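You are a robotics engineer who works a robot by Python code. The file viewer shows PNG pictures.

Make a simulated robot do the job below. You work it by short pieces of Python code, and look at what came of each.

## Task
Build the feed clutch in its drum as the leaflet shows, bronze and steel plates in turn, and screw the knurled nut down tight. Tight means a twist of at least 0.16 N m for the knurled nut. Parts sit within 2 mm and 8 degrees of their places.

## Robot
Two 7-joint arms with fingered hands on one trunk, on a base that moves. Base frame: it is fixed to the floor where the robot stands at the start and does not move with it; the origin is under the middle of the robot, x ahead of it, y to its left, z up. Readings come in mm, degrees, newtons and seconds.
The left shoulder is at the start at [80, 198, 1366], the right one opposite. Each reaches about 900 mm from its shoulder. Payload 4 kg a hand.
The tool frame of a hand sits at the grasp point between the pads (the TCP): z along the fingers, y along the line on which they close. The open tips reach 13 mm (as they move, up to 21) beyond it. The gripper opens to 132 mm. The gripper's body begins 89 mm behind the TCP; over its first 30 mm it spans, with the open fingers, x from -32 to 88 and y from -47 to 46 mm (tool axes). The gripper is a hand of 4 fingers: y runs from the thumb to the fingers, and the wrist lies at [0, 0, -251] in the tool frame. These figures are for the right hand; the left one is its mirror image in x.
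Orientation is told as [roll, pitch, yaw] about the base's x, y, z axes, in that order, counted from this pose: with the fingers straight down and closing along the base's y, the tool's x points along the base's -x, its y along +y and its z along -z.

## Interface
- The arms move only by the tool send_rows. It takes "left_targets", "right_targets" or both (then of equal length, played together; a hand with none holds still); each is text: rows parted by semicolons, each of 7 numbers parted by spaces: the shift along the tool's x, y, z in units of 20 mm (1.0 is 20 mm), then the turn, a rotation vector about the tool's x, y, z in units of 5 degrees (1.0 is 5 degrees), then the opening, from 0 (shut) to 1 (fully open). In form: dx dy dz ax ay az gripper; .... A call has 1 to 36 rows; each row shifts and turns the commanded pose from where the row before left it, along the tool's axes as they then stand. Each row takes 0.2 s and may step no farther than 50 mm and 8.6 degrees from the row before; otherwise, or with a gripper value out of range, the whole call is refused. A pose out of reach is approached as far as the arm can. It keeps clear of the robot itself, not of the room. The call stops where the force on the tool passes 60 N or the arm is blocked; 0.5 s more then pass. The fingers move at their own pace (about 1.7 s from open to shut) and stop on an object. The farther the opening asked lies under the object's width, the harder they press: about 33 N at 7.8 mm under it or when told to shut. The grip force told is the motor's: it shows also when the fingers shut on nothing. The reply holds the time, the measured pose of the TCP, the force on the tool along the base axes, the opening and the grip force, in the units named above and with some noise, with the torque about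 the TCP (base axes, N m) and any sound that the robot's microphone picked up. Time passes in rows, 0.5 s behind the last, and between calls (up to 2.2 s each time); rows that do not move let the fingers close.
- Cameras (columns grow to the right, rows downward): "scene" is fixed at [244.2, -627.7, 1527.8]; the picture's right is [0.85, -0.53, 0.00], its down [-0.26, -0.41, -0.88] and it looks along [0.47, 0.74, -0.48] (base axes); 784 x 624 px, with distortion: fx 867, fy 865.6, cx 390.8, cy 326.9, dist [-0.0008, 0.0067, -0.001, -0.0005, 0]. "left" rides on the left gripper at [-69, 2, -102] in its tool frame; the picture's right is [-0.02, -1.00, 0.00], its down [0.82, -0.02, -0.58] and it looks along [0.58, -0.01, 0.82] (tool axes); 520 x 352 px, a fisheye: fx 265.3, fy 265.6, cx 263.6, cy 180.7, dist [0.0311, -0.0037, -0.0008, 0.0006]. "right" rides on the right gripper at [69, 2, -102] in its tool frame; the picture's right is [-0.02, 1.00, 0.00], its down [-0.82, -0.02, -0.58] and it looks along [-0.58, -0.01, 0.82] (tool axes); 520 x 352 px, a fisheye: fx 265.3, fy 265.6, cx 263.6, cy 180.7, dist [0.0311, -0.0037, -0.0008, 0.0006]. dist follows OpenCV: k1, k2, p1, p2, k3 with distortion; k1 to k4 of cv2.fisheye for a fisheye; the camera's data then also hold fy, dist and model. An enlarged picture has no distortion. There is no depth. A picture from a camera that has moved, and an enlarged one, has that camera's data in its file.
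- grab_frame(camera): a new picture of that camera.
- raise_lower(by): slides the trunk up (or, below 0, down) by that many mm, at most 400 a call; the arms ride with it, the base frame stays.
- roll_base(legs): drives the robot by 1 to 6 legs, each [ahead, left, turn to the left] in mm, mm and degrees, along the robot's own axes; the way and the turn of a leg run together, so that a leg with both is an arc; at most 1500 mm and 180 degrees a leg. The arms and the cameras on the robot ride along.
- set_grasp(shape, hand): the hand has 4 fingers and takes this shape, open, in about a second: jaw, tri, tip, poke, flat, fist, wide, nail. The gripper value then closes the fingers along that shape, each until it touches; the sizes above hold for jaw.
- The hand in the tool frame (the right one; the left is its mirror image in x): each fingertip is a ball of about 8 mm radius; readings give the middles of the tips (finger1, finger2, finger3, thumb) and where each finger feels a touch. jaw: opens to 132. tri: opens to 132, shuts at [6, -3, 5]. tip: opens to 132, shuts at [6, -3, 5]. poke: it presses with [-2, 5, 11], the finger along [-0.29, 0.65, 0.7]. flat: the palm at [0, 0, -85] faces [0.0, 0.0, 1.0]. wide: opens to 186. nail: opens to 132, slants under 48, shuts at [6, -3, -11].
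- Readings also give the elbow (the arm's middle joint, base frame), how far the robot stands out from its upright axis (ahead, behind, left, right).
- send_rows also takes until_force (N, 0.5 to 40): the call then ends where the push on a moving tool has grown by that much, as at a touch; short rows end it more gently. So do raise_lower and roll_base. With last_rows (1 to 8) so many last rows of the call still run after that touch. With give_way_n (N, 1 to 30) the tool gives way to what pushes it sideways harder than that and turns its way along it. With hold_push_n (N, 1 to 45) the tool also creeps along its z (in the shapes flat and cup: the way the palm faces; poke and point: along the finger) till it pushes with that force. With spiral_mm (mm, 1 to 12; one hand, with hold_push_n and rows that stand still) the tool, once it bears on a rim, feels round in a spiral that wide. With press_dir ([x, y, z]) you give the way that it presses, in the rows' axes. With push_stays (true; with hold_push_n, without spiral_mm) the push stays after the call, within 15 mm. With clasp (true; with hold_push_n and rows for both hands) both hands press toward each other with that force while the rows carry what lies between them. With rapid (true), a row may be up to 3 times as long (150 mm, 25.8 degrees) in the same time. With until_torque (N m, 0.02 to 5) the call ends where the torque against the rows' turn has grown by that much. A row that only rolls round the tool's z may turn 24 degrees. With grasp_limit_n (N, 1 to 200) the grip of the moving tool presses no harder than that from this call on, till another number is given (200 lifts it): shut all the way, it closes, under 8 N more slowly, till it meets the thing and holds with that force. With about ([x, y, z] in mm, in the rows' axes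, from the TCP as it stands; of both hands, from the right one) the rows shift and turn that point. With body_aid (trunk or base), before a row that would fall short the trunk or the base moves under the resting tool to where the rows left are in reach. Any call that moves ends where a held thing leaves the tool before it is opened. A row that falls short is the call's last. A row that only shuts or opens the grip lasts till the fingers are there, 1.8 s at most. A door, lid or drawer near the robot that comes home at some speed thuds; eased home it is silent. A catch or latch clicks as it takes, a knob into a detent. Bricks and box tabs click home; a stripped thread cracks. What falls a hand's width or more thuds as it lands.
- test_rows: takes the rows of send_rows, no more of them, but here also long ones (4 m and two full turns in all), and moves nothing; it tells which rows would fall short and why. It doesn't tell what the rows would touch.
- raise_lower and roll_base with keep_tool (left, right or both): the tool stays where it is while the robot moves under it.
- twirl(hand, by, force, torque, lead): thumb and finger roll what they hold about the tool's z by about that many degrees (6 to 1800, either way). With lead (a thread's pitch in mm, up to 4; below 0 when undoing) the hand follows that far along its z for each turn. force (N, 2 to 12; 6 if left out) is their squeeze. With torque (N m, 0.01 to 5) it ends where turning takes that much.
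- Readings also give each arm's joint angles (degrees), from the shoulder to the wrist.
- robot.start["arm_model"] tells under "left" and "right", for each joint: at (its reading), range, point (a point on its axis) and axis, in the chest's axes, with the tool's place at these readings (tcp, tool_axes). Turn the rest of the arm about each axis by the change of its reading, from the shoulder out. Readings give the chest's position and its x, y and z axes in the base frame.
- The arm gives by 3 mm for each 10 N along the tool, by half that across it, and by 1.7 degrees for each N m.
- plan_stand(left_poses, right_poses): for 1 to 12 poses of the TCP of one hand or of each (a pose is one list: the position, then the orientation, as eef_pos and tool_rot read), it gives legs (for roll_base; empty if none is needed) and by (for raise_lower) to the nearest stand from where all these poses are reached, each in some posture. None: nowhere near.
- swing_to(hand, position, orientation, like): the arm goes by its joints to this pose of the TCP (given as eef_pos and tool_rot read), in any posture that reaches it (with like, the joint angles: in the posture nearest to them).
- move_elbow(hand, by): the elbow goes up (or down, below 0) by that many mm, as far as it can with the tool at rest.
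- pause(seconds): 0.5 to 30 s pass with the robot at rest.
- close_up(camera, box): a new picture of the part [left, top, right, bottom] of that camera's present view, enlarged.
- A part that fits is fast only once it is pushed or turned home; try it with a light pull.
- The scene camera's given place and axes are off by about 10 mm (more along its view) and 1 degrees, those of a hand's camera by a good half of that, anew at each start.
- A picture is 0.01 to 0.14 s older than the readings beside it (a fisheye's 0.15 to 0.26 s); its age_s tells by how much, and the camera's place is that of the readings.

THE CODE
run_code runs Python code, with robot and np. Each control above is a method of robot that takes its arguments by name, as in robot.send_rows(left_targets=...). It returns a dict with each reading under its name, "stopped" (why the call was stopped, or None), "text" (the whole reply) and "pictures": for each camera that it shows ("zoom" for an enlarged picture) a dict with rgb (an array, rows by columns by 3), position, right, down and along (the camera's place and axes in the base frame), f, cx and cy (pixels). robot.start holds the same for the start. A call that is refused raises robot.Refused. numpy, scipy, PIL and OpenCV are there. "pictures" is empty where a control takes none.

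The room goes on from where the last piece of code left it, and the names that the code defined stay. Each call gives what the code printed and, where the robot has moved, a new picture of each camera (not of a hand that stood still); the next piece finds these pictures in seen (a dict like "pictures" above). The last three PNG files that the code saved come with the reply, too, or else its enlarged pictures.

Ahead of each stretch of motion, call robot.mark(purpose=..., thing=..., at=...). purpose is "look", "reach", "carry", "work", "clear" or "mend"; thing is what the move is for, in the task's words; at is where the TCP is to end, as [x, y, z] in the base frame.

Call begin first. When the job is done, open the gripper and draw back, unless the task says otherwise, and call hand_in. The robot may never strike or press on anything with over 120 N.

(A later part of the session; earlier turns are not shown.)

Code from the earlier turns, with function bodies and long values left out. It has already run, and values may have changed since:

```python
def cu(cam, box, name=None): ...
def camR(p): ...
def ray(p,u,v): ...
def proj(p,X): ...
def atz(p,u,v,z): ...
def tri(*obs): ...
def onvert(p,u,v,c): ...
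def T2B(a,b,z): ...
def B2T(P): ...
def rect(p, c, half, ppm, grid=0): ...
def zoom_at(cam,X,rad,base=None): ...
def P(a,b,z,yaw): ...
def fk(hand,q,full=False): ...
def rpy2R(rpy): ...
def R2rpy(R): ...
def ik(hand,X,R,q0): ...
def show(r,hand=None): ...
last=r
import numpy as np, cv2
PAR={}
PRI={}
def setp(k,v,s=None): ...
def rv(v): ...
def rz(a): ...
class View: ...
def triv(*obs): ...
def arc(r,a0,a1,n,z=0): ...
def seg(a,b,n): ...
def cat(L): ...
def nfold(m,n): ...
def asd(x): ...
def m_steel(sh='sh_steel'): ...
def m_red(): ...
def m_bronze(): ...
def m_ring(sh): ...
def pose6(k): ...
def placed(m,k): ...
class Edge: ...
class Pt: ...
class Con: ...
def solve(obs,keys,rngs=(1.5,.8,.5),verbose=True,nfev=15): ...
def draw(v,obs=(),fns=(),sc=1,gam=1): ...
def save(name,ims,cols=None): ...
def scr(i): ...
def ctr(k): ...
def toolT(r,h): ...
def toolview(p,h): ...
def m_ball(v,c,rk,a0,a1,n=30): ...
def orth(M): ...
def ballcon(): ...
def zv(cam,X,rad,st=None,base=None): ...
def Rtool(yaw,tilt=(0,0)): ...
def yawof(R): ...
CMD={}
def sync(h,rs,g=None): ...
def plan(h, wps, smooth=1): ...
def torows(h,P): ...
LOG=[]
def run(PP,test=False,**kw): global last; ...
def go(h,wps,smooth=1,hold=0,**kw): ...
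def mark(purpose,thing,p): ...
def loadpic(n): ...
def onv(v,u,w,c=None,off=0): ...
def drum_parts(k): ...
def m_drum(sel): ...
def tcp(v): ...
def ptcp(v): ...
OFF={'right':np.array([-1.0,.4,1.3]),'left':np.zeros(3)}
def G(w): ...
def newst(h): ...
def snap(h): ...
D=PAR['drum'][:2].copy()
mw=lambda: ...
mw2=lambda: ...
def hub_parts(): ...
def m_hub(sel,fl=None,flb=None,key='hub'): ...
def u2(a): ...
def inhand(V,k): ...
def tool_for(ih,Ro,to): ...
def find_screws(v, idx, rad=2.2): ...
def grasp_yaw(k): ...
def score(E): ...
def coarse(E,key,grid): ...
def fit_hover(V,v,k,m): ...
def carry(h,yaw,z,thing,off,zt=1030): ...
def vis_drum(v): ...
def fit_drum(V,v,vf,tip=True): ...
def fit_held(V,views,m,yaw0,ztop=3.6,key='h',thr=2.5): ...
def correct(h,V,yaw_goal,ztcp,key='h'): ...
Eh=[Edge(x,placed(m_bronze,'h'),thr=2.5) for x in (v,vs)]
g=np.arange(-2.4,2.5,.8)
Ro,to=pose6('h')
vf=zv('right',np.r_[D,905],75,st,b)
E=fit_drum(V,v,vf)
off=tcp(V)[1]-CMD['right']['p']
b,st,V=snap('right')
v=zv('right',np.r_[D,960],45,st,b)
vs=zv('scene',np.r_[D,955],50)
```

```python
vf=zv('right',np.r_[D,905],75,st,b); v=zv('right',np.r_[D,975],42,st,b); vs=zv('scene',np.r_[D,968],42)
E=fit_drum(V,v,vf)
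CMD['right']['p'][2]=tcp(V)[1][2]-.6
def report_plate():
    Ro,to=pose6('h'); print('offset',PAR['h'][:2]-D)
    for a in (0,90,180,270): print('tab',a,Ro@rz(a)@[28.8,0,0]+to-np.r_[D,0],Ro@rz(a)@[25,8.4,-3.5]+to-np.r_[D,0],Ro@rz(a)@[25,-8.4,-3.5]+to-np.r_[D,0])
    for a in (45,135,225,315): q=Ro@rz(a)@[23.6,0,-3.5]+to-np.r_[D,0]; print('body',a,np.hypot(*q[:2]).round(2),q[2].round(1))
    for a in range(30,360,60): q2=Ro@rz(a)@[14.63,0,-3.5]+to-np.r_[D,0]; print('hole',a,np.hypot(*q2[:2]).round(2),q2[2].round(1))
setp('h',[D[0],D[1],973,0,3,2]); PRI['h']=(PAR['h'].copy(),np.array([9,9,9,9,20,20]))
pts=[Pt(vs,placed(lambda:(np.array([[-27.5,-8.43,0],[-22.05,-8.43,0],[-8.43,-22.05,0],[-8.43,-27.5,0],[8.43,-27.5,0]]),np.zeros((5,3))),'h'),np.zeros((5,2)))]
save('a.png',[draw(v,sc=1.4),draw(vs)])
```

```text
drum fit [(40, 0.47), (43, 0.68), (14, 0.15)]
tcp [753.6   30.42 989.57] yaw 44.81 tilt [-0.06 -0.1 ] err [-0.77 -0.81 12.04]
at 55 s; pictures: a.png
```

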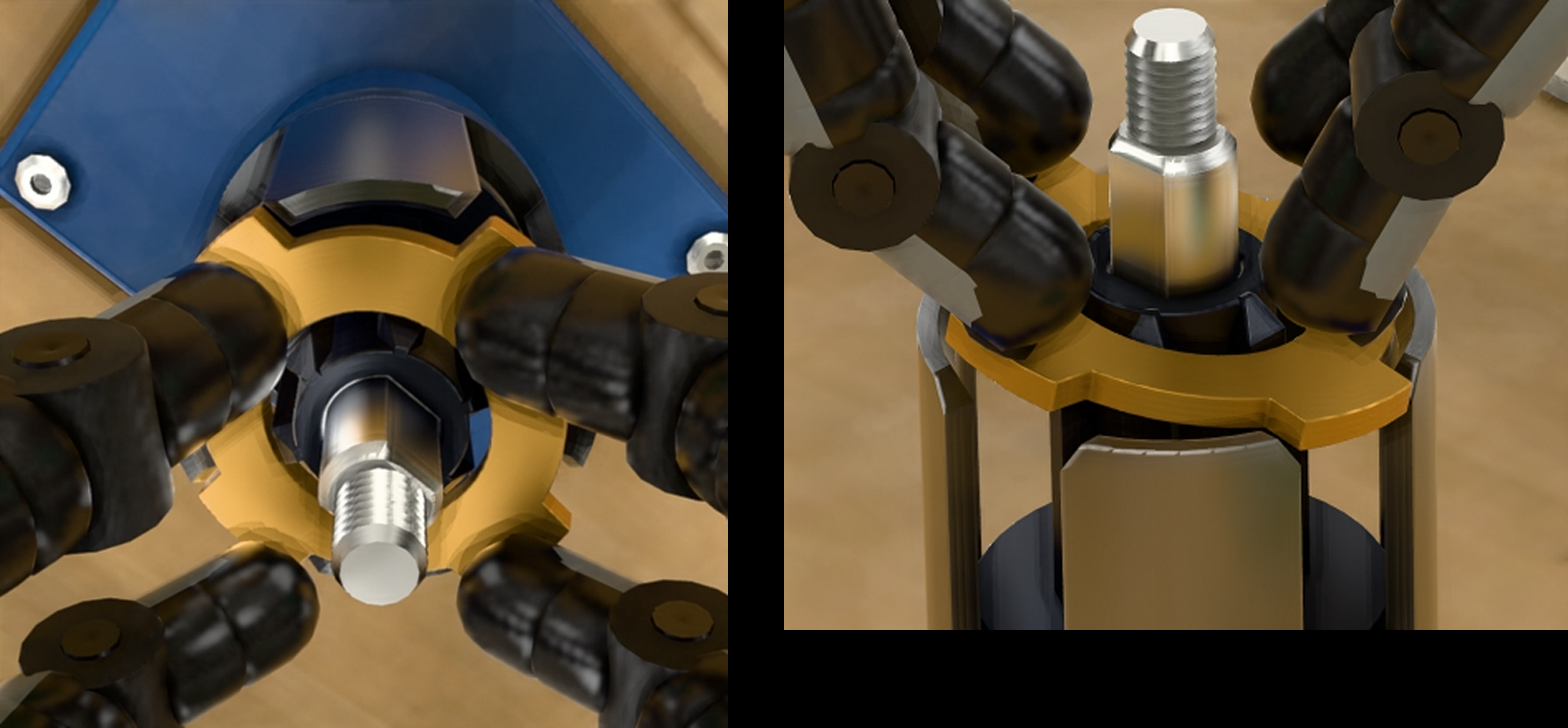

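```python
def corners(L): return lambda: placed(lambda:(np.array(L,float),np.zeros((len(L),3))),'h')()[0]
L=[[-27.5,-8.43,0],[-22.05,-8.43,0],[-8.43,-22.05,0],[-8.43,-27.5,0],[8.43,-27.5,0]]
pts=[Pt(vs,corners(L),[(1057-784,380),(1090-784,372),(1272-784,398),(1304-784,418),(1411-784,382)],2),
     Pt(v,corners(L[:4]),np.array([(490,222),(457,257),(290,252),(253,213)])/1.4,2)]
_=solve(pts,['h'],rngs=(None,))
Eh=[Edge(x,placed(m_bronze,'h'),thr=2.5) for x in (v,vs)]
_=solve(Eh+pts,['h'],rngs=(.7,.5,.4)); report_plate()
save('a.png',[draw(v,E+Eh,sc=1.4),draw(vs,Eh)])
```

```text
h [752.92  30.   971.4   -0.64   5.89   9.56] +- [0.26 0.24 0.71 0.68 1.58 1.09]
res [(10, 1.32), (8, 1.14)]
h [753.08  30.01 971.37  -0.61   6.02   9.52] +- [0.06 0.05 0.06 0.13 0.13 0.13]
res [(84, 0.91), (66, 1.61), (10, 1.48), (8, 1.43)]
offset [ 0.38 -0.17]
tab 0 [ 28.78  -0.22 966.59] [ 24.62   8.51 964.65] [ 24.3   -8.2  962.92]
tab 90 [  0.93  28.48 974.33] [ -8.    25.08 971.9 ] [  8.57  25.05 969.11]
tab 180 [-28.02  -0.11 976.15] [-25.01  -8.11 971.23] [-24.69   8.6  972.95]
tab 270 [ -0.17 -28.81 968.41] [  7.61 -24.68 963.98] [ -8.96 -24.65 966.77]
body 45 23.58 966.9
body 135 23.45 972.4
body 225 23.58 969.0
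body 315 22.89 963.5
hole 30 14.5 966.6
hole 90 14.75 969.4
hole 150 14.62 970.8
hole 210 14.64 969.3
hole 270 14.36 966.4
hole 330 14.08 965.1
at 55 s; pictures: a.png
```

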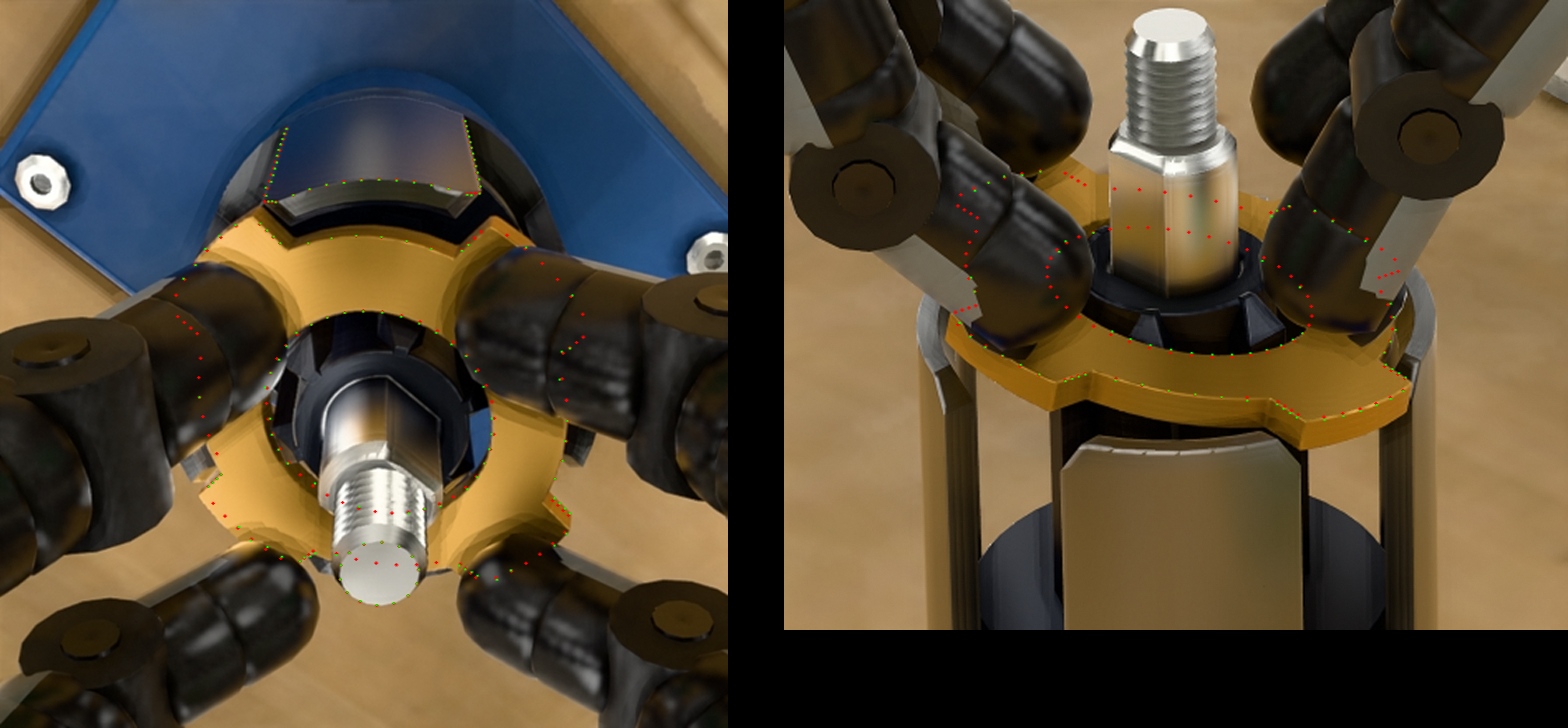

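```python
pts+= [Pt(vs,corners([[8.43,27.5,0],[-27.5,8.43,0]]),[(1072-784,156),(948-784,318)],2),Pt(v,corners([[27.5,-8.43,0]]),np.array([(199,496)])/1.4,2)]
_=solve(pts,['h'],rngs=(None,))
_=solve(Eh,['h'],rngs=(.8,.5,.4)); report_plate()
save('a.png',[draw(v,Eh,sc=1.4),draw(vs,Eh)])
vz=zv('scene',np.r_[D,970],30); save('b.png',draw(vz,gam=.7,sc=1.5))
```

```text
h [753.5   29.69 971.94  -2.06   6.81   7.26] +- [0.16 0.15 0.17 0.25 0.31 0.36]
res [(10, 1.83), (8, 1.22), (4, 2.47), (2, 2.79)]
h [753.42  29.77 972.15  -1.31   7.98   7.75] +- [0.05 0.05 0.06 0.13 0.12 0.13]
res [(97, 0.6), (69, 0.58)]
offset [ 0.73 -0.4 ]
tab 0 [ 29.25  -0.78 968.19] [ 25.28   8.07 966.41] [ 24.75  -8.56 964.14]
tab 90 [  1.65  28.12 976.05] [ -7.26  24.95 973.25] [  9.37  24.73 970.94]
tab 180 [-27.8   -0.02 976.11] [-24.77  -7.9  971.02] [-24.24   8.73 973.29]
tab 270 [ -0.2  -28.92 968.25] [  7.77 -24.78 964.18] [ -8.86 -24.56 966.49]
body 45 23.84 968.7
body 135 23.04 973.3
body 225 23.36 968.8
body 315 23.27 964.2
hole 30 14.88 968.0
hole 90 14.59 970.7
hole 150 14.2 971.4
hole 210 14.35 969.5
hole 270 14.4 966.7
hole 330 14.55 966.0
at 55 s; pictures: a.png, b.png
```

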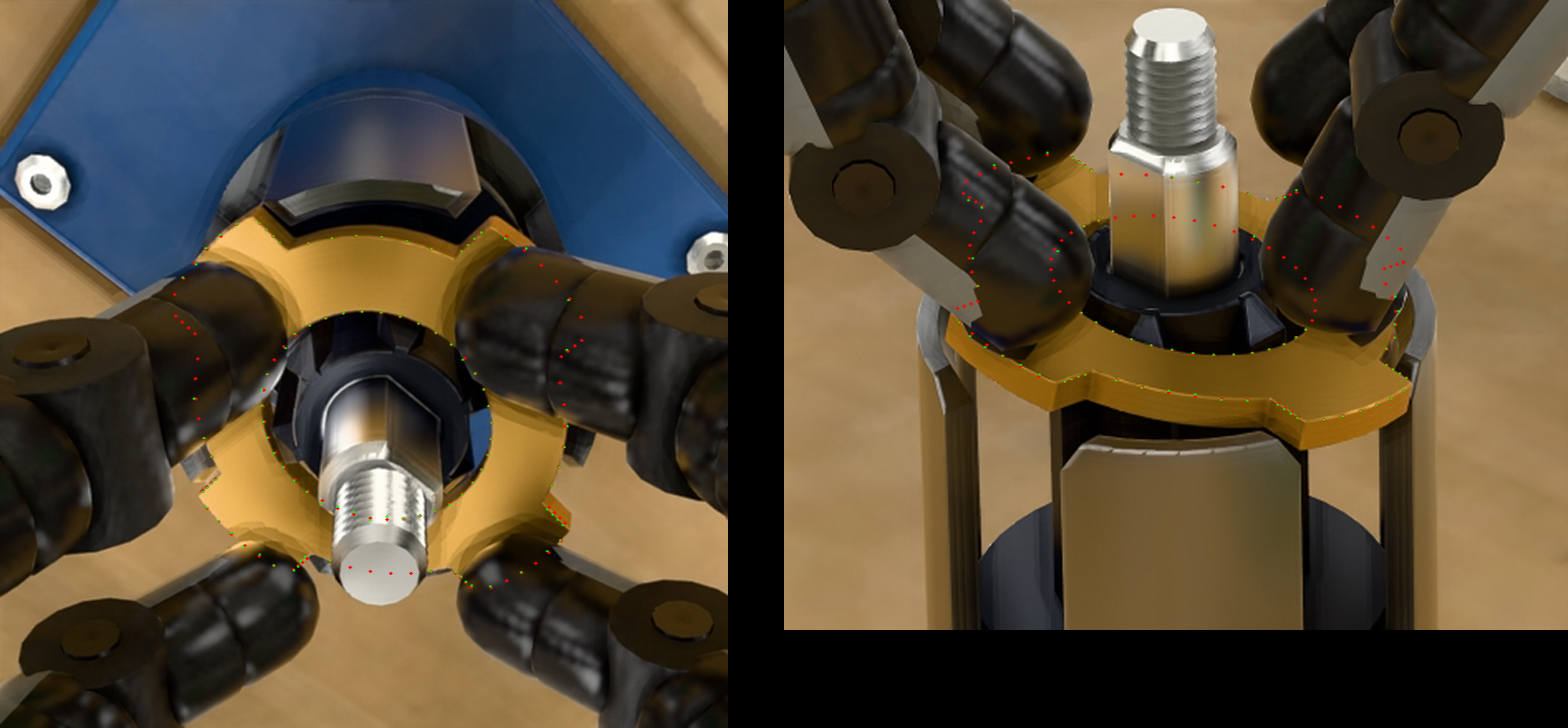

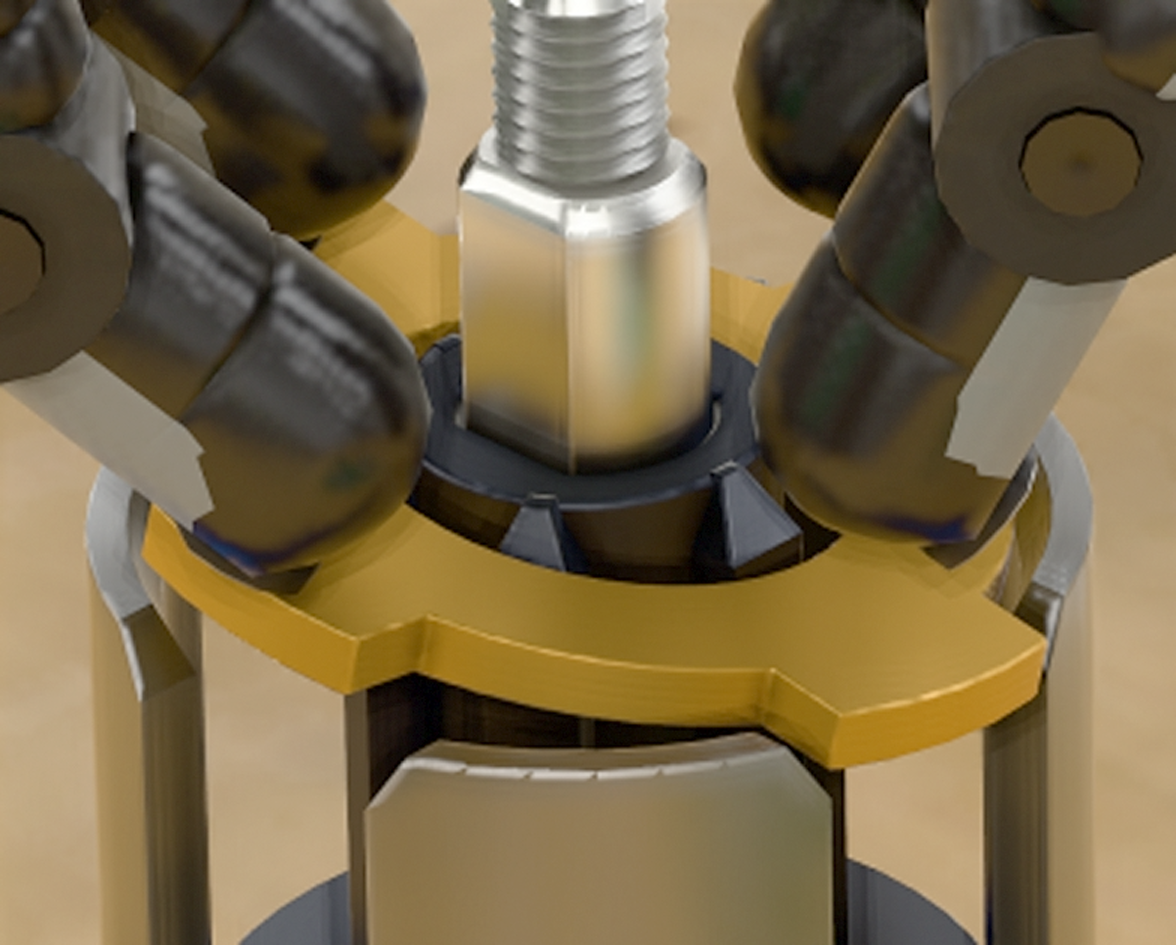

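```python
p=CMD['right']['p']
r=go('right',[(p+[-.7,.4,-.8],None,None,2),(p+[-1.2,.6,-2.2],None,None,2),(p+[-1.2,.4,-9],None,None,1.8)],smooth=0,until_force=7)
b,st,V=snap('right'); v=zv('right',np.r_[D,960],45,st,b); vs=zv('scene',np.r_[D,955],50)
save('a.png',[draw(v,sc=1.3),draw(vs)])
```

```text
right n 6 t 56.6 T [751.82  31.18 981.1 ] yaw 45.00 err [-1.35 -0.46  1.13] tilt [-0.07 -0.07] F [ 0.44  0.08 -0.2 ] M [-0.01  0.    0.  ] w 17.6 g 0.2
   tips [[17.6, 16.8, 3.9], [-17.3, 17.1, 5.8], [-17.9, -16.0, 4.9], [17.7, -17.3, 5.3]]
   > right joints allow a turn about the tool's z of: [240.0, -130.0]
at 57 s; pictures: scene, right, a.png
```

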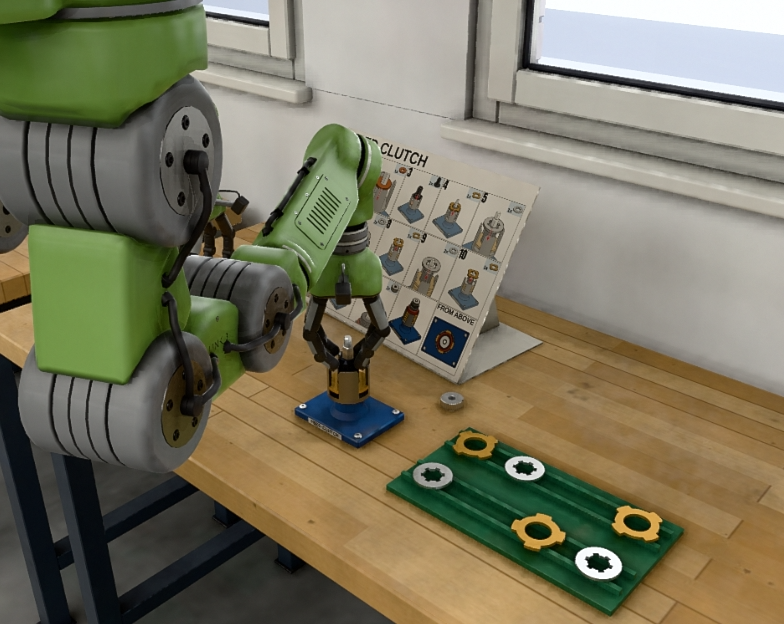

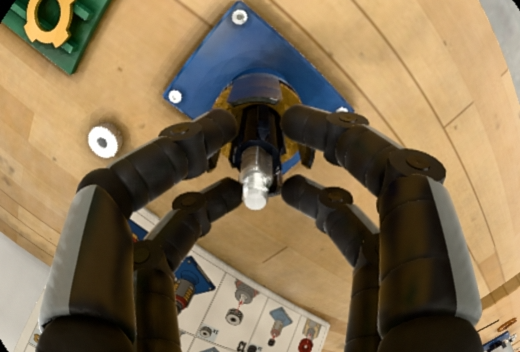

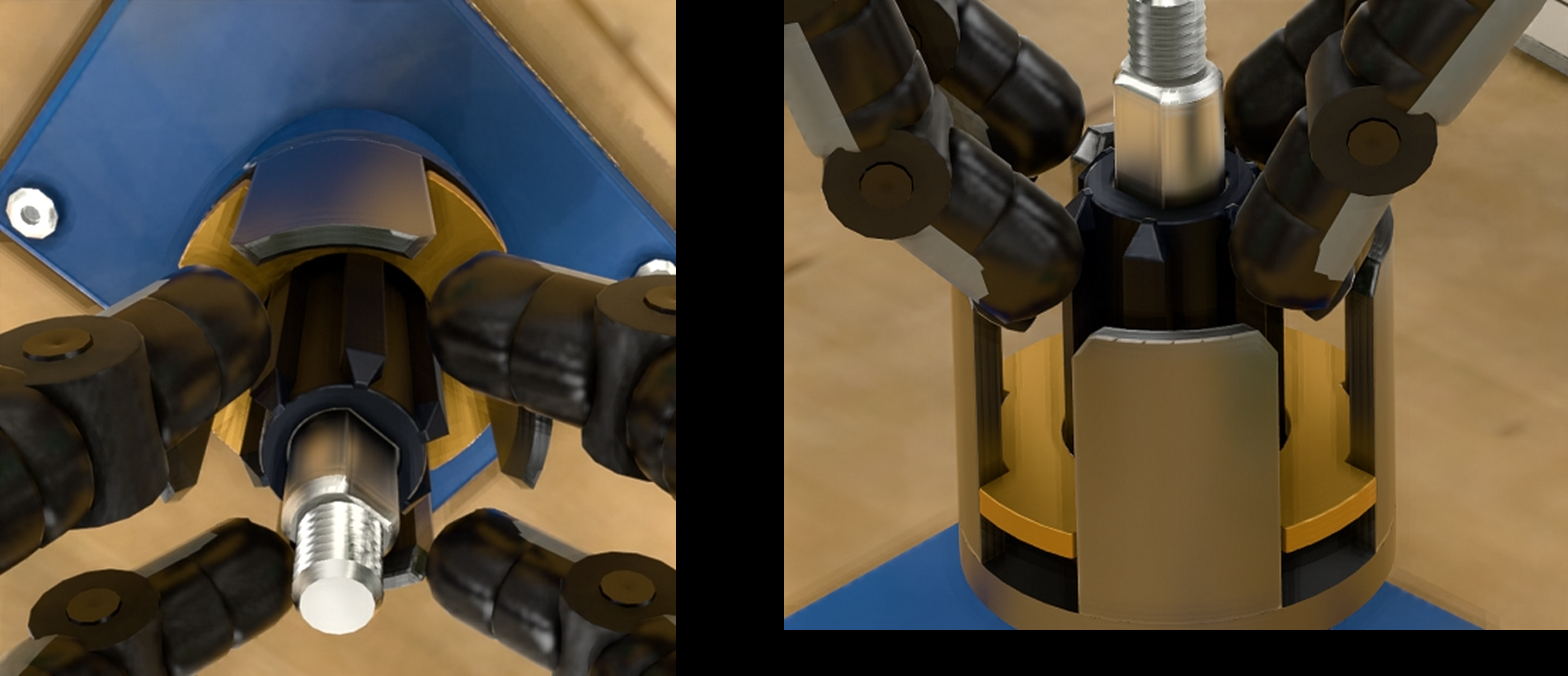

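```python
def level_check(z0,vs,m,yaw):
    setp('q',[D[0],D[1],z0,yaw,0,0]); PRI['q']=(PAR['q'].copy(),np.array([.3,.3,5,1,3,3]))
    e=Edge(vs,placed(m,'q'),thr=2.5); coarse([e],'q',{2:np.arange(-1.5,1.6,.25)}); _=solve([e],['q'],rngs=(.6,.4),verbose=False); print('top plate',PAR['q'],len(e.idx)); return e
mt=lambda:cat([arc(28.8,165,195,10),arc(28.8,255,285,10),arc(28.8,165,195,10,-3.5),arc(28.8,255,285,10,-3.5)])
e=level_check(937.1,vs,mt,0); save('b.png',draw(vs,[e]))
def fetch(k,gy,w,thing):
    h='right'; Gp=np.r_[PAR[k][:2],903.8]; off=np.array([-1.8,0,1.2]); p=CMD[h]['p']; y0=yawof(CMD[h]['R']); d=Gp[:2]-D; u=d/np.linalg.norm(d)
    wp=[(np.r_[p[:2],1012],None,None,20),(np.r_[D+u*8,1031],None,None,20),(np.r_[D+u*65,1024],y0+(gy-y0)*.3,G(w),34),(Gp+np.r_[-u*14,48]-off,gy,None,44),(Gp+[0,0,14]-off,gy,None,14)]
    mark('reach',thing,Gp+[0,0,14]); r=go(h,wp,hold=1)
    b,st,V=snap(h); v=zv(h,PAR[k][:3],45,st,b); return Gp,V,v
k='S1'; gy=86.5
Gp,V,v=fetch(k,gy,44,'steel plate')
e,dy=fit_hover(V,v,k,m_steel); save('a.png',draw(v,[e],sc=1.3))
```

```text
top plate [752.73  30.14 937.78  -0.    -1.03   0.9 ] 40
right n 15 t 59.7 T [ 711.85 -147.01  916.5 ] yaw 86.40 err [-0.71  0.87 -0.1 ] tilt [-0.19  0.21] F [-0.41 -0.71  0.9 ] M [-0.01 -0.03  0.04] w 43.7 g 0.0
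   tips [[17.6, 29.0, 4.6], [-18.8, 29.9, 5.6], [-18.2, -30.3, 6.7], [18.4, -29.7, 5.0]]
   > right joints allow a turn about the tool's z of: [300.0, -70.0]
edges 132 median px 0.26009918433667717
tcp [ 710.9  -146.84  920.19] yaw 86.37 tilt [0.07 0.31] err [-1.66  1.03  3.59]
part in tool [ 1.15  0.09 20.06]
at 60 s; pictures: scene, right, b.png, a.png
```

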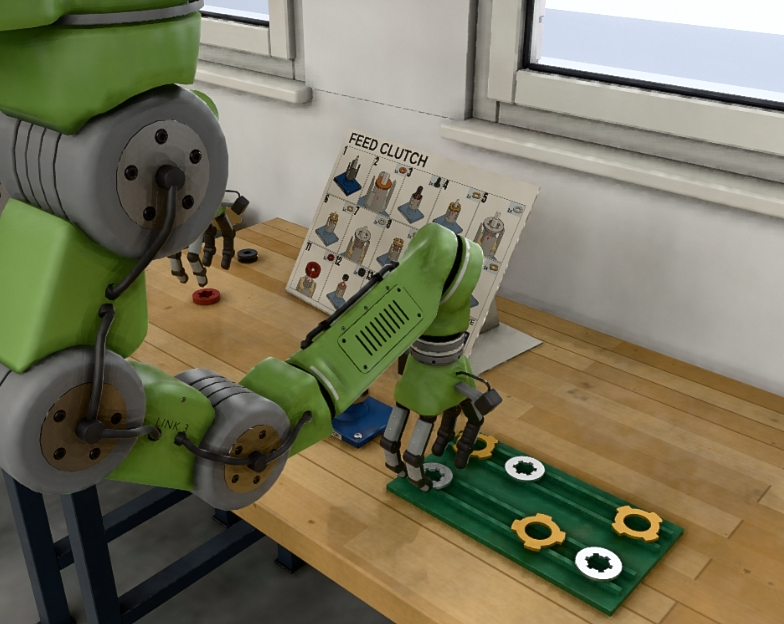

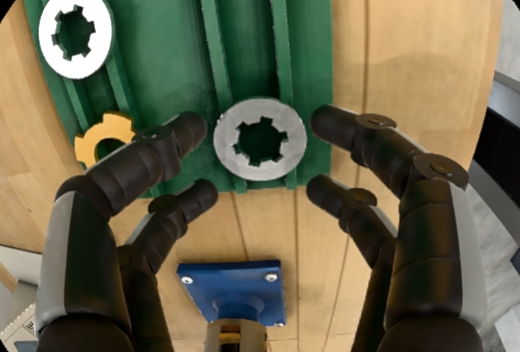

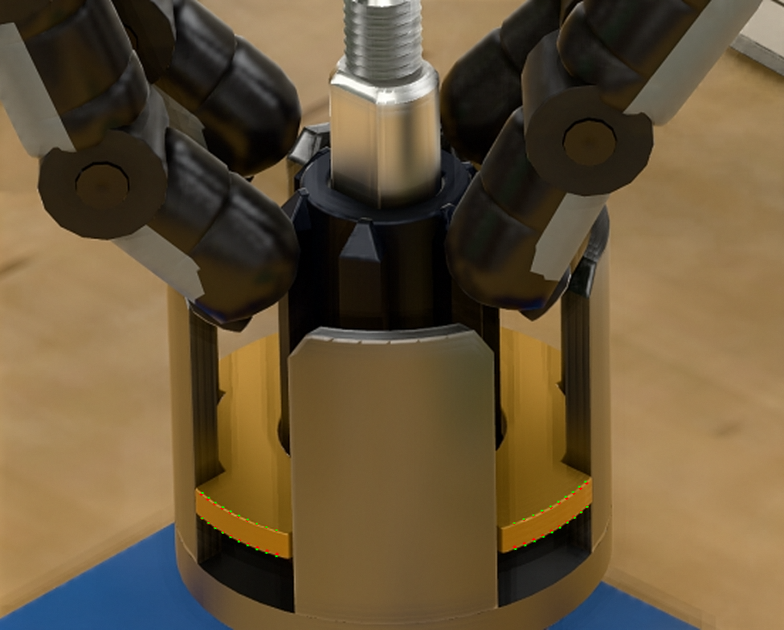

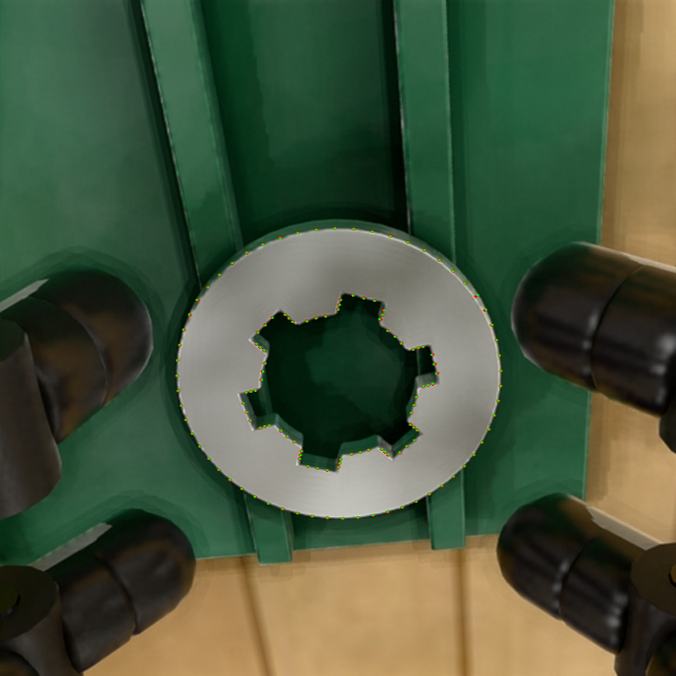

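```python
print(PAR[V.st]); st=V.st; b=V.p
v2=zv('right',PAR['S2'][:3],34,st,b); vf=zv('right',np.r_[D,895],70,st,b); v3=zv('right',PAR['B1'][:3],36,st,b)
E=[e,Edge(v2,placed(m_steel,'S2')),Edge(v3,placed(m_bronze,'B1')),find_screws(vf,[1,2])]
_=solve(E,[st],rngs=(1.5,1,.6,.4)); ptcp(V)
save('a.png',[draw(x,E) for x in (v,v2,v3,vf)],2)
```

```text
[ 0.67  0.58  3.11  0.1  -0.02 -0.02]
r32 [ 0.7   0.98  3.68 -0.17  0.03 -0.05] +- [0.13 0.1  0.08 0.03 0.05 0.03]
res [(131, 0.28), (131, 0.17), (63, 0.43), (21, 0.71)]
tcp [ 710.87 -146.93  920.43] yaw 86.34 tilt [0.03 0.04] err [-1.69  0.95  3.83]
at 60 s; pictures: a.png
```

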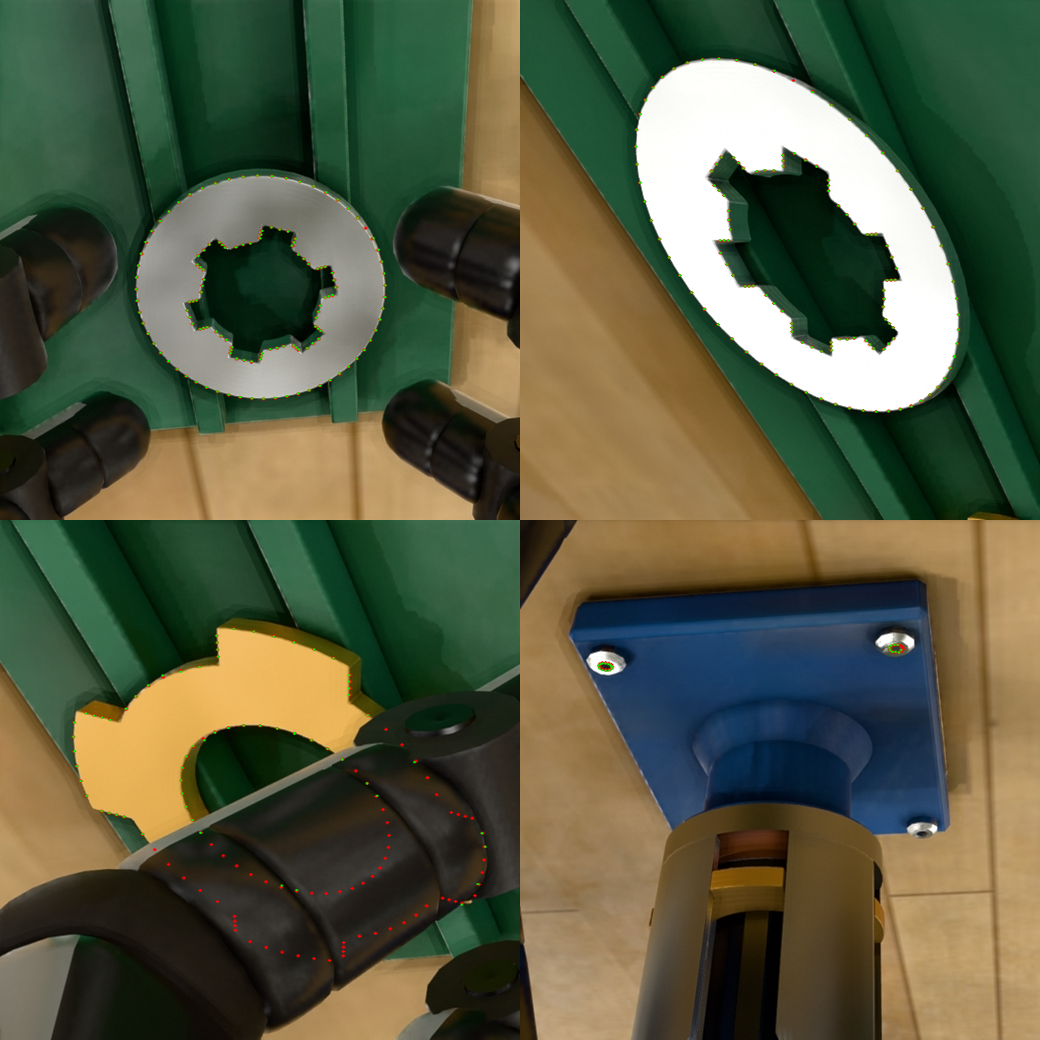

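```python
print([(r['t'],r['chest position'][2]) for r in LOG[-6:]], b['age_s'])
vs=zv('scene',[711,-147,910],50)
Rt,t=tcp(V)
def balls(Rt,t,tips,v):
    return [m_ball(v,Rt@np.array(c)+t,'rb',-180,180,40) for c in tips]
tips=last['right_fingertips']
save('a.png',[draw(vs,fns=balls(Rt,t,tips,vs),gam=.7),draw(vs,fns=balls(Rt,t-[0,0,3.5],tips,vs),gam=.7)])
Vs=View(last['pictures']['right'],'right',newst('right')); es=Edge(Vs,placed(m_steel,'S1'))
print('same as reply picture:',np.abs(last['pictures']['right']['rgb'].astype(int)-b['rgb']).mean(), np.abs(seen['right']['rgb'].astype(int)-b['rgb']).mean())
```

```text
[(49.3, 1369.6), (51.1, 1369.6), (53.2, 1369.6), (55.1, 1369.6), (56.6, 1369.6), (59.7, 1367.4)] 0.176
Traceback (most recent call last):
  File "code63", line 9, in <module>
    Vs=View(last['pictures']['right'],'right',newst('right')); es=Edge(Vs,placed(m_steel,'S1'))
            ~~~~~~~~~~~~~~~~^^^^^^^^^
KeyError: 'right'
at 60 s; pictures: a.png
```

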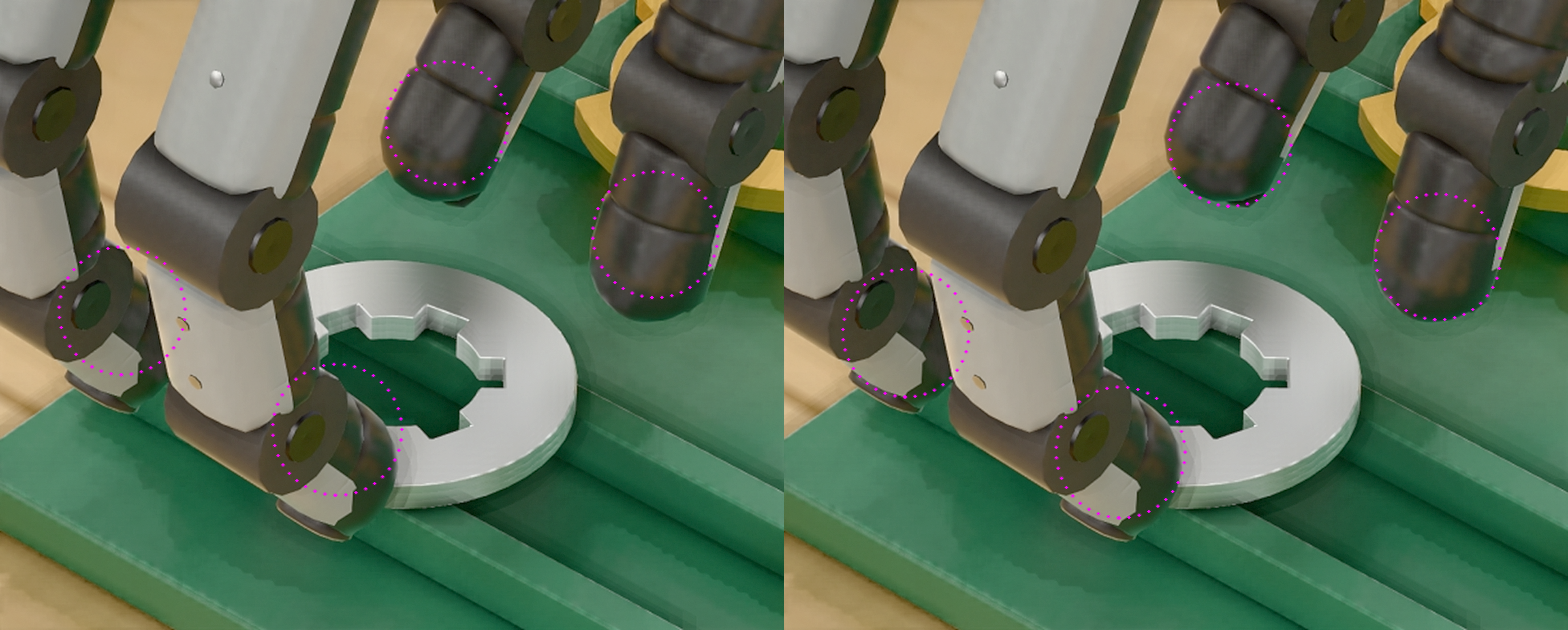

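```python
OFF['right']=np.array([-1.7,.9,1.2])
mark('reach','steel plate',Gp)
r=go('right',[(Gp+[0,0,6]-OFF['right'],gy,None,8),(Gp-OFF['right'],None,None,6)],smooth=0,until_force=6)
print(r['chest position'])
b,st,V=snap('right'); v=zv('right',PAR[k][:3],45,st,b); e,dy=fit_hover(V,v,k,m_steel)
vs=zv('scene',[711,-147,905],50); Rt,t=tcp(V)
save('a.png',[draw(v,[e],sc=1.2),draw(vs,fns=balls(Rt,t,last['right_fingertips'],vs),gam=.7)])
```

```text
right n 3 t 60.7 T [ 710.51 -148.81  904.7 ] yaw 86.40 err [-1.95 -0.03  2.1 ] tilt [-0.09  0.11] F [ 0.87 -0.25  1.  ] M [-0.03  0.02  0.  ] w 43.7 g 0.1
   tips [[17.6, 29.0, 4.6], [-18.8, 29.9, 5.6], [-18.2, -30.3, 6.7], [18.4, -29.7, 5.0]]
   > right joints allow a turn about the tool's z of: [310.0, -70.0]
[250.1, 114.5, 1367.4]
edges 132 median px 0.23483155333232883
tcp [ 710.59 -148.92  905.47] yaw 86.39 tilt [-0.01  0.23] err [-1.87 -0.15  2.87]
part in tool [-1.04 -0.1   5.35]
at 61 s; pictures: scene, right, a.png
```

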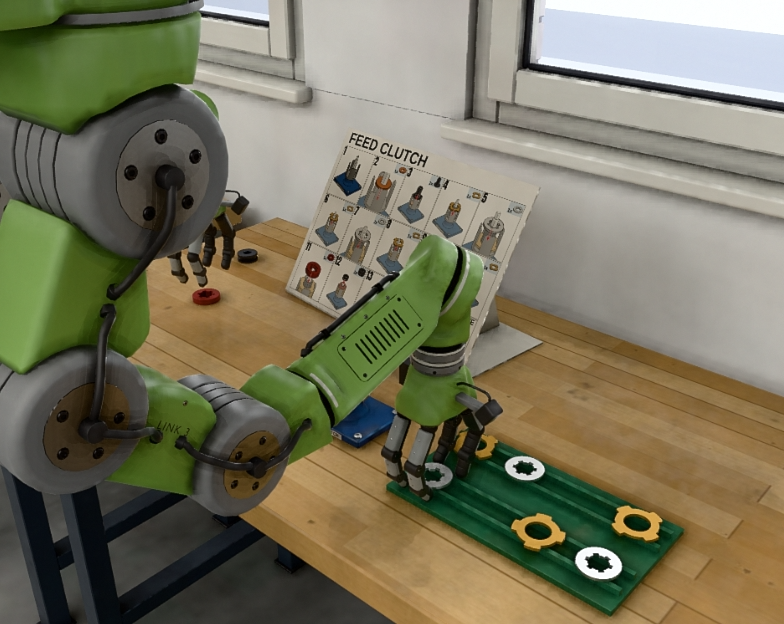

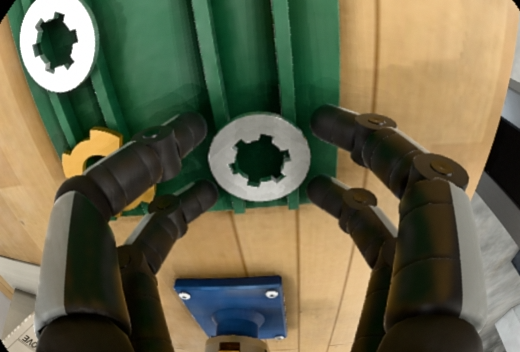

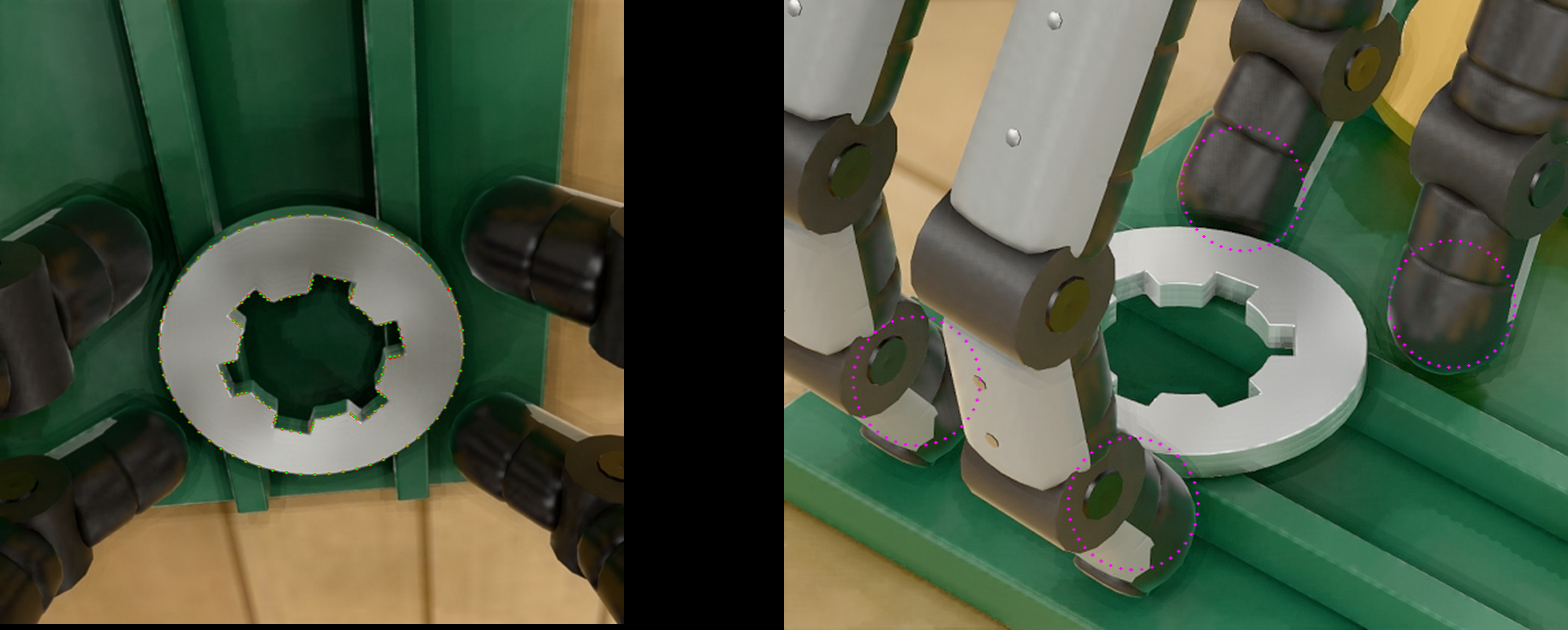

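```python
p=CMD['right']['p']+[0,.8,-.7]; R_=CMD['right']['R']
r=run({'right':[(p,R_,CMD['right']['g']),(p,R_,0)]},grasp_limit_n=8)
ok=all(not isinstance(x,str) and x is not None for x in r['right_touch']) and 22<r['right_gripper_width']<40
print(r['right_touch'],ok)
if ok:
    r=carry('right',gy+19.8-60,994,'steel plate',[-1.7,-1.0,1.0])
    b,st,V=snap('right'); v=zv('right',np.r_[D,988],42,st,b); vf=zv('right',np.r_[D,905],75,st,b); vs=zv('scene',np.r_[D,980],45)
    E=fit_drum(V,v,vf); Eh=fit_held(V,[v,vs],m_steel,30,4)
    save('a.png',[draw(v,E+Eh,sc=1.4),draw(vs,Eh)])
```

```text
right n 2 t 62.1 T [ 712.16 -148.14  903.9 ] yaw 86.90 err [-0.3  -0.16  2.  ] tilt [0.01 0.1 ] F [ 0.96 -0.28  2.  ] M [ 0.01 -0.    0.23] w 32.0 g 8.5
   tips [[18.2, 21.8, 4.6], [-18.1, 23.5, 5.9], [-18.0, -22.9, 5.5], [18.1, -23.4, 4.3]]
   > right_touch: [[15.2, 18.4, 5.0], [-18.6, 19.2, 7.6], [-15.7, -17.6, 5.6], [18.6, -19.3, 7.7]]
   > right joints allow a turn about the tool's z of: [310.0, -70.0]
[[15.2, 18.4, 5.0], [-18.6, 19.2, 7.6], [-15.7, -17.6, 5.6], [18.6, -19.3, 7.7]] True
right n 17 t 65.8 T [754.65  30.89 994.  ] yaw 46.20 err [ 0.25 -0.29  1.  ] tilt [-0.07  0.07] F [0.33 0.43 0.1 ] M [ 0.   -0.03  0.01] w 30.1 g 8.1
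   tips [[18.2, 21.8, 4.6], [-17.8, 20.1, 5.2], [-18.1, -21.1, 5.4], [19.0, -22.8, 4.2]]
   > right_touch: [[15.3, 17.7, 5.1], [-15.1, 17.0, 4.9], [-15.6, -18.1, 5.4], [15.9, -18.0, 5.5]]
   > right joints allow a turn about the tool's z of: [240.0, -130.0]
drum fit [(40, 0.42), (43, 0.5), (14, 0.11)]
tcp [752.95  30.31 992.93] yaw 46.06 tilt [-0.02  0.06] err [-1.45 -0.87 -0.07]
held fit [(119, 0.36), (111, 0.37)] pose [752.96  29.99 990.74  34.25  -0.09   0.11] +- [0.05 0.05 0.05 0.18 0.12 0.11] offset [ 0.26 -0.18] top under tcp 2.19
at 66 s; pictures: scene, right, a.png
```

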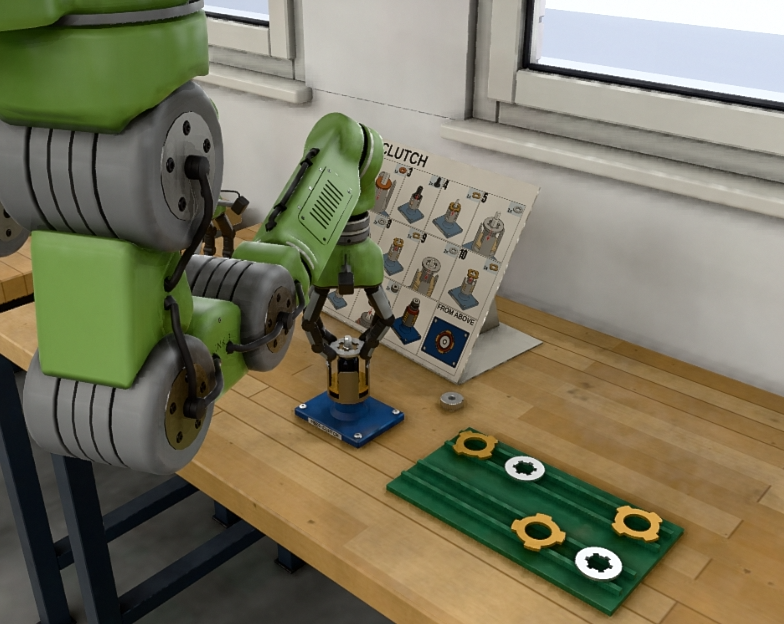

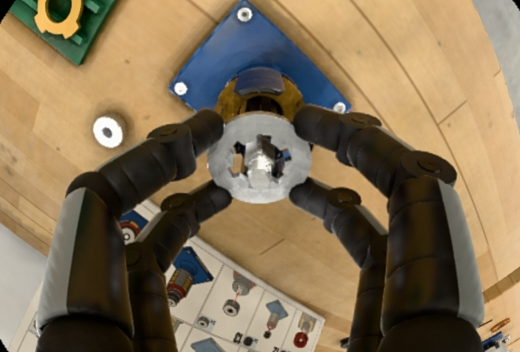

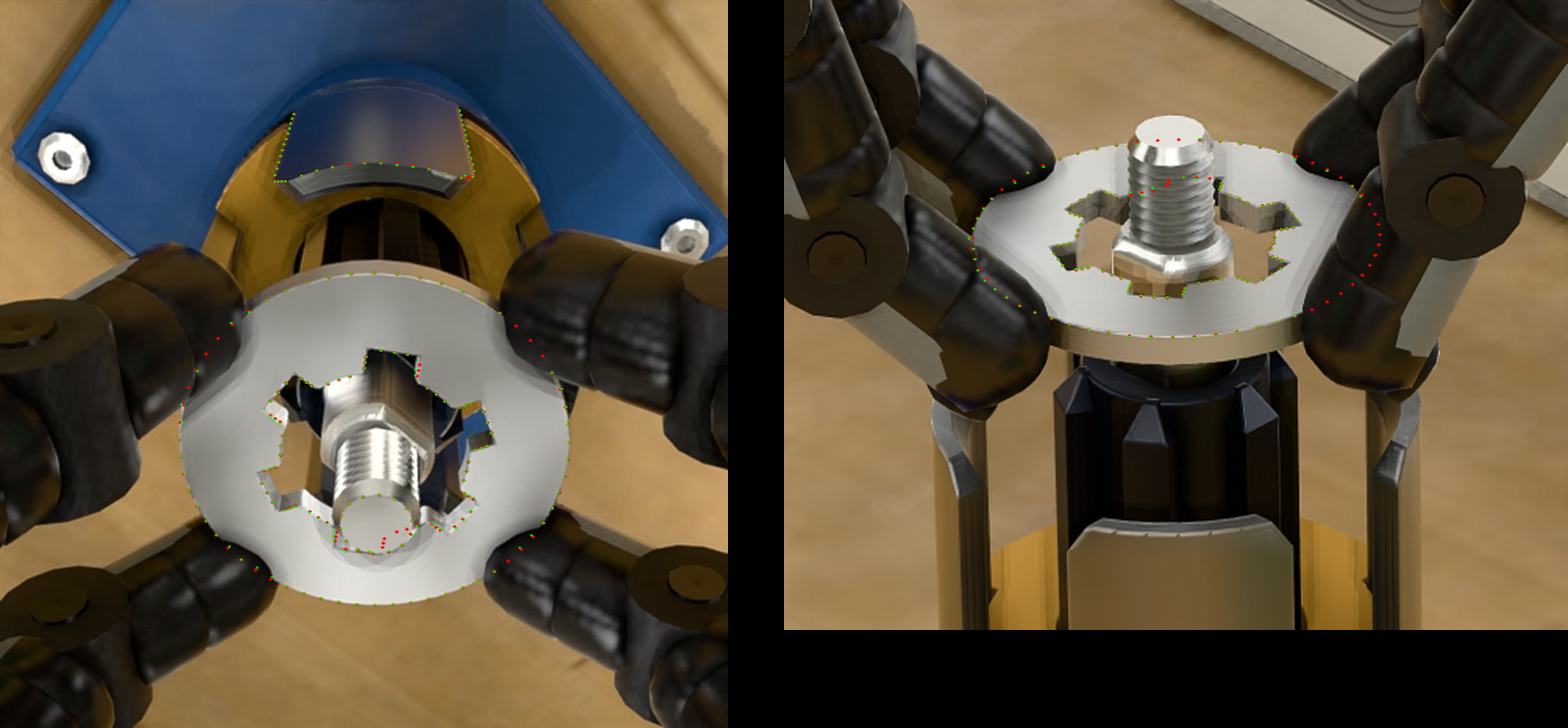

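```python
setp('hub',[D[0],D[1],974.6,0]); PRI['hub']=(PAR['hub'].copy(),np.array([.3,.3,2,5]))
vh=zv('scene',np.r_[D,968],26)
ehub=Edge(vh,m_hub('a3 b3 c3 c2 c4 a4 b4 a2 b2 r3'),thr=1.2,mask=lambda uv,X:X[:,2]>955)
_=solve([ehub],['hub'],rngs=(.8,.5,.4)); save('b.png',draw(vh,[ehub],gam=.55))
ys=PAR['hub'][3]+30
if abs(ys-29.8)<2:
    pn,Rn=correct('right',V,ys,975.0)
    mark('carry','steel plate',np.r_[D,975])
    r=go('right',[(pn+[0,0,9],Rn,None,5),(pn,None,None,2.3)],smooth=0,until_force=4,hold=1)
    b,st,V=snap('right'); v=zv('right',np.r_[D,972],42,st,b); vf=zv('right',np.r_[D,905],75,st,b); vs=zv('scene',np.r_[D,968],45)
    E=fit_drum(V,v,vf); Eh=fit_held(V,[v,vs],m_steel,30,3)
    save('a.png',[draw(v,E+Eh,sc=1.4),draw(vs,Eh)])
```

```text
hub [752.75  30.13 975.02  -0.71] +- [0.21 0.21 0.18 0.32]
res [(37, 0.55)]
right n 7 t 67.7 T [754.41  30.43 979.7 ] yaw 41.50 err [ 0.25 -0.92  4.63] tilt [-0.08 -0.21] F [ 0.23 -1.73 -0.2 ] M [-0.04  0.    0.  ] w 28.4 g 7.6
   tips [[18.3, 21.9, 3.6], [-17.6, 14.6, 2.6], [-18.0, -21.6, 3.3], [17.9, -18.5, 3.0]]
STOPPED: stopped in row 7 (right hand): the force on the tool changed by as much as was asked; the commanded pose now lies on the row's line, as far along as the tool got
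   > right_touch: [[15.9, 17.3, 3.6], [-14.8, 13.9, -3.6], [-15.5, -18.5, 4.6], [14.1, -18.5, 11.8]]
   > right joints allow a turn about the tool's z of: [230.0, -140.0]
   > stopped in row 7 (right hand): the force on the tool changed by as much as was asked; the commanded pose now lies on the row's line, as far along as the tool got
drum fit [(42, 0.82), (43, 0.53), (12, 0.17)]
tcp [752.93  30.09 979.48] yaw 41.45 tilt [-0.16 -0.13] err [-1.24 -1.27  4.42]
held fit [(75, 1.24), (53, 1.45)] pose [751.84  28.04 976.41  30.53   1.1   -0.69] +- [0.07 0.06 0.08 0.28 0.24 0.21] offset [-0.86 -2.14] top under tcp 3.07
at 68 s; pictures: scene, right, b.png, a.png
```

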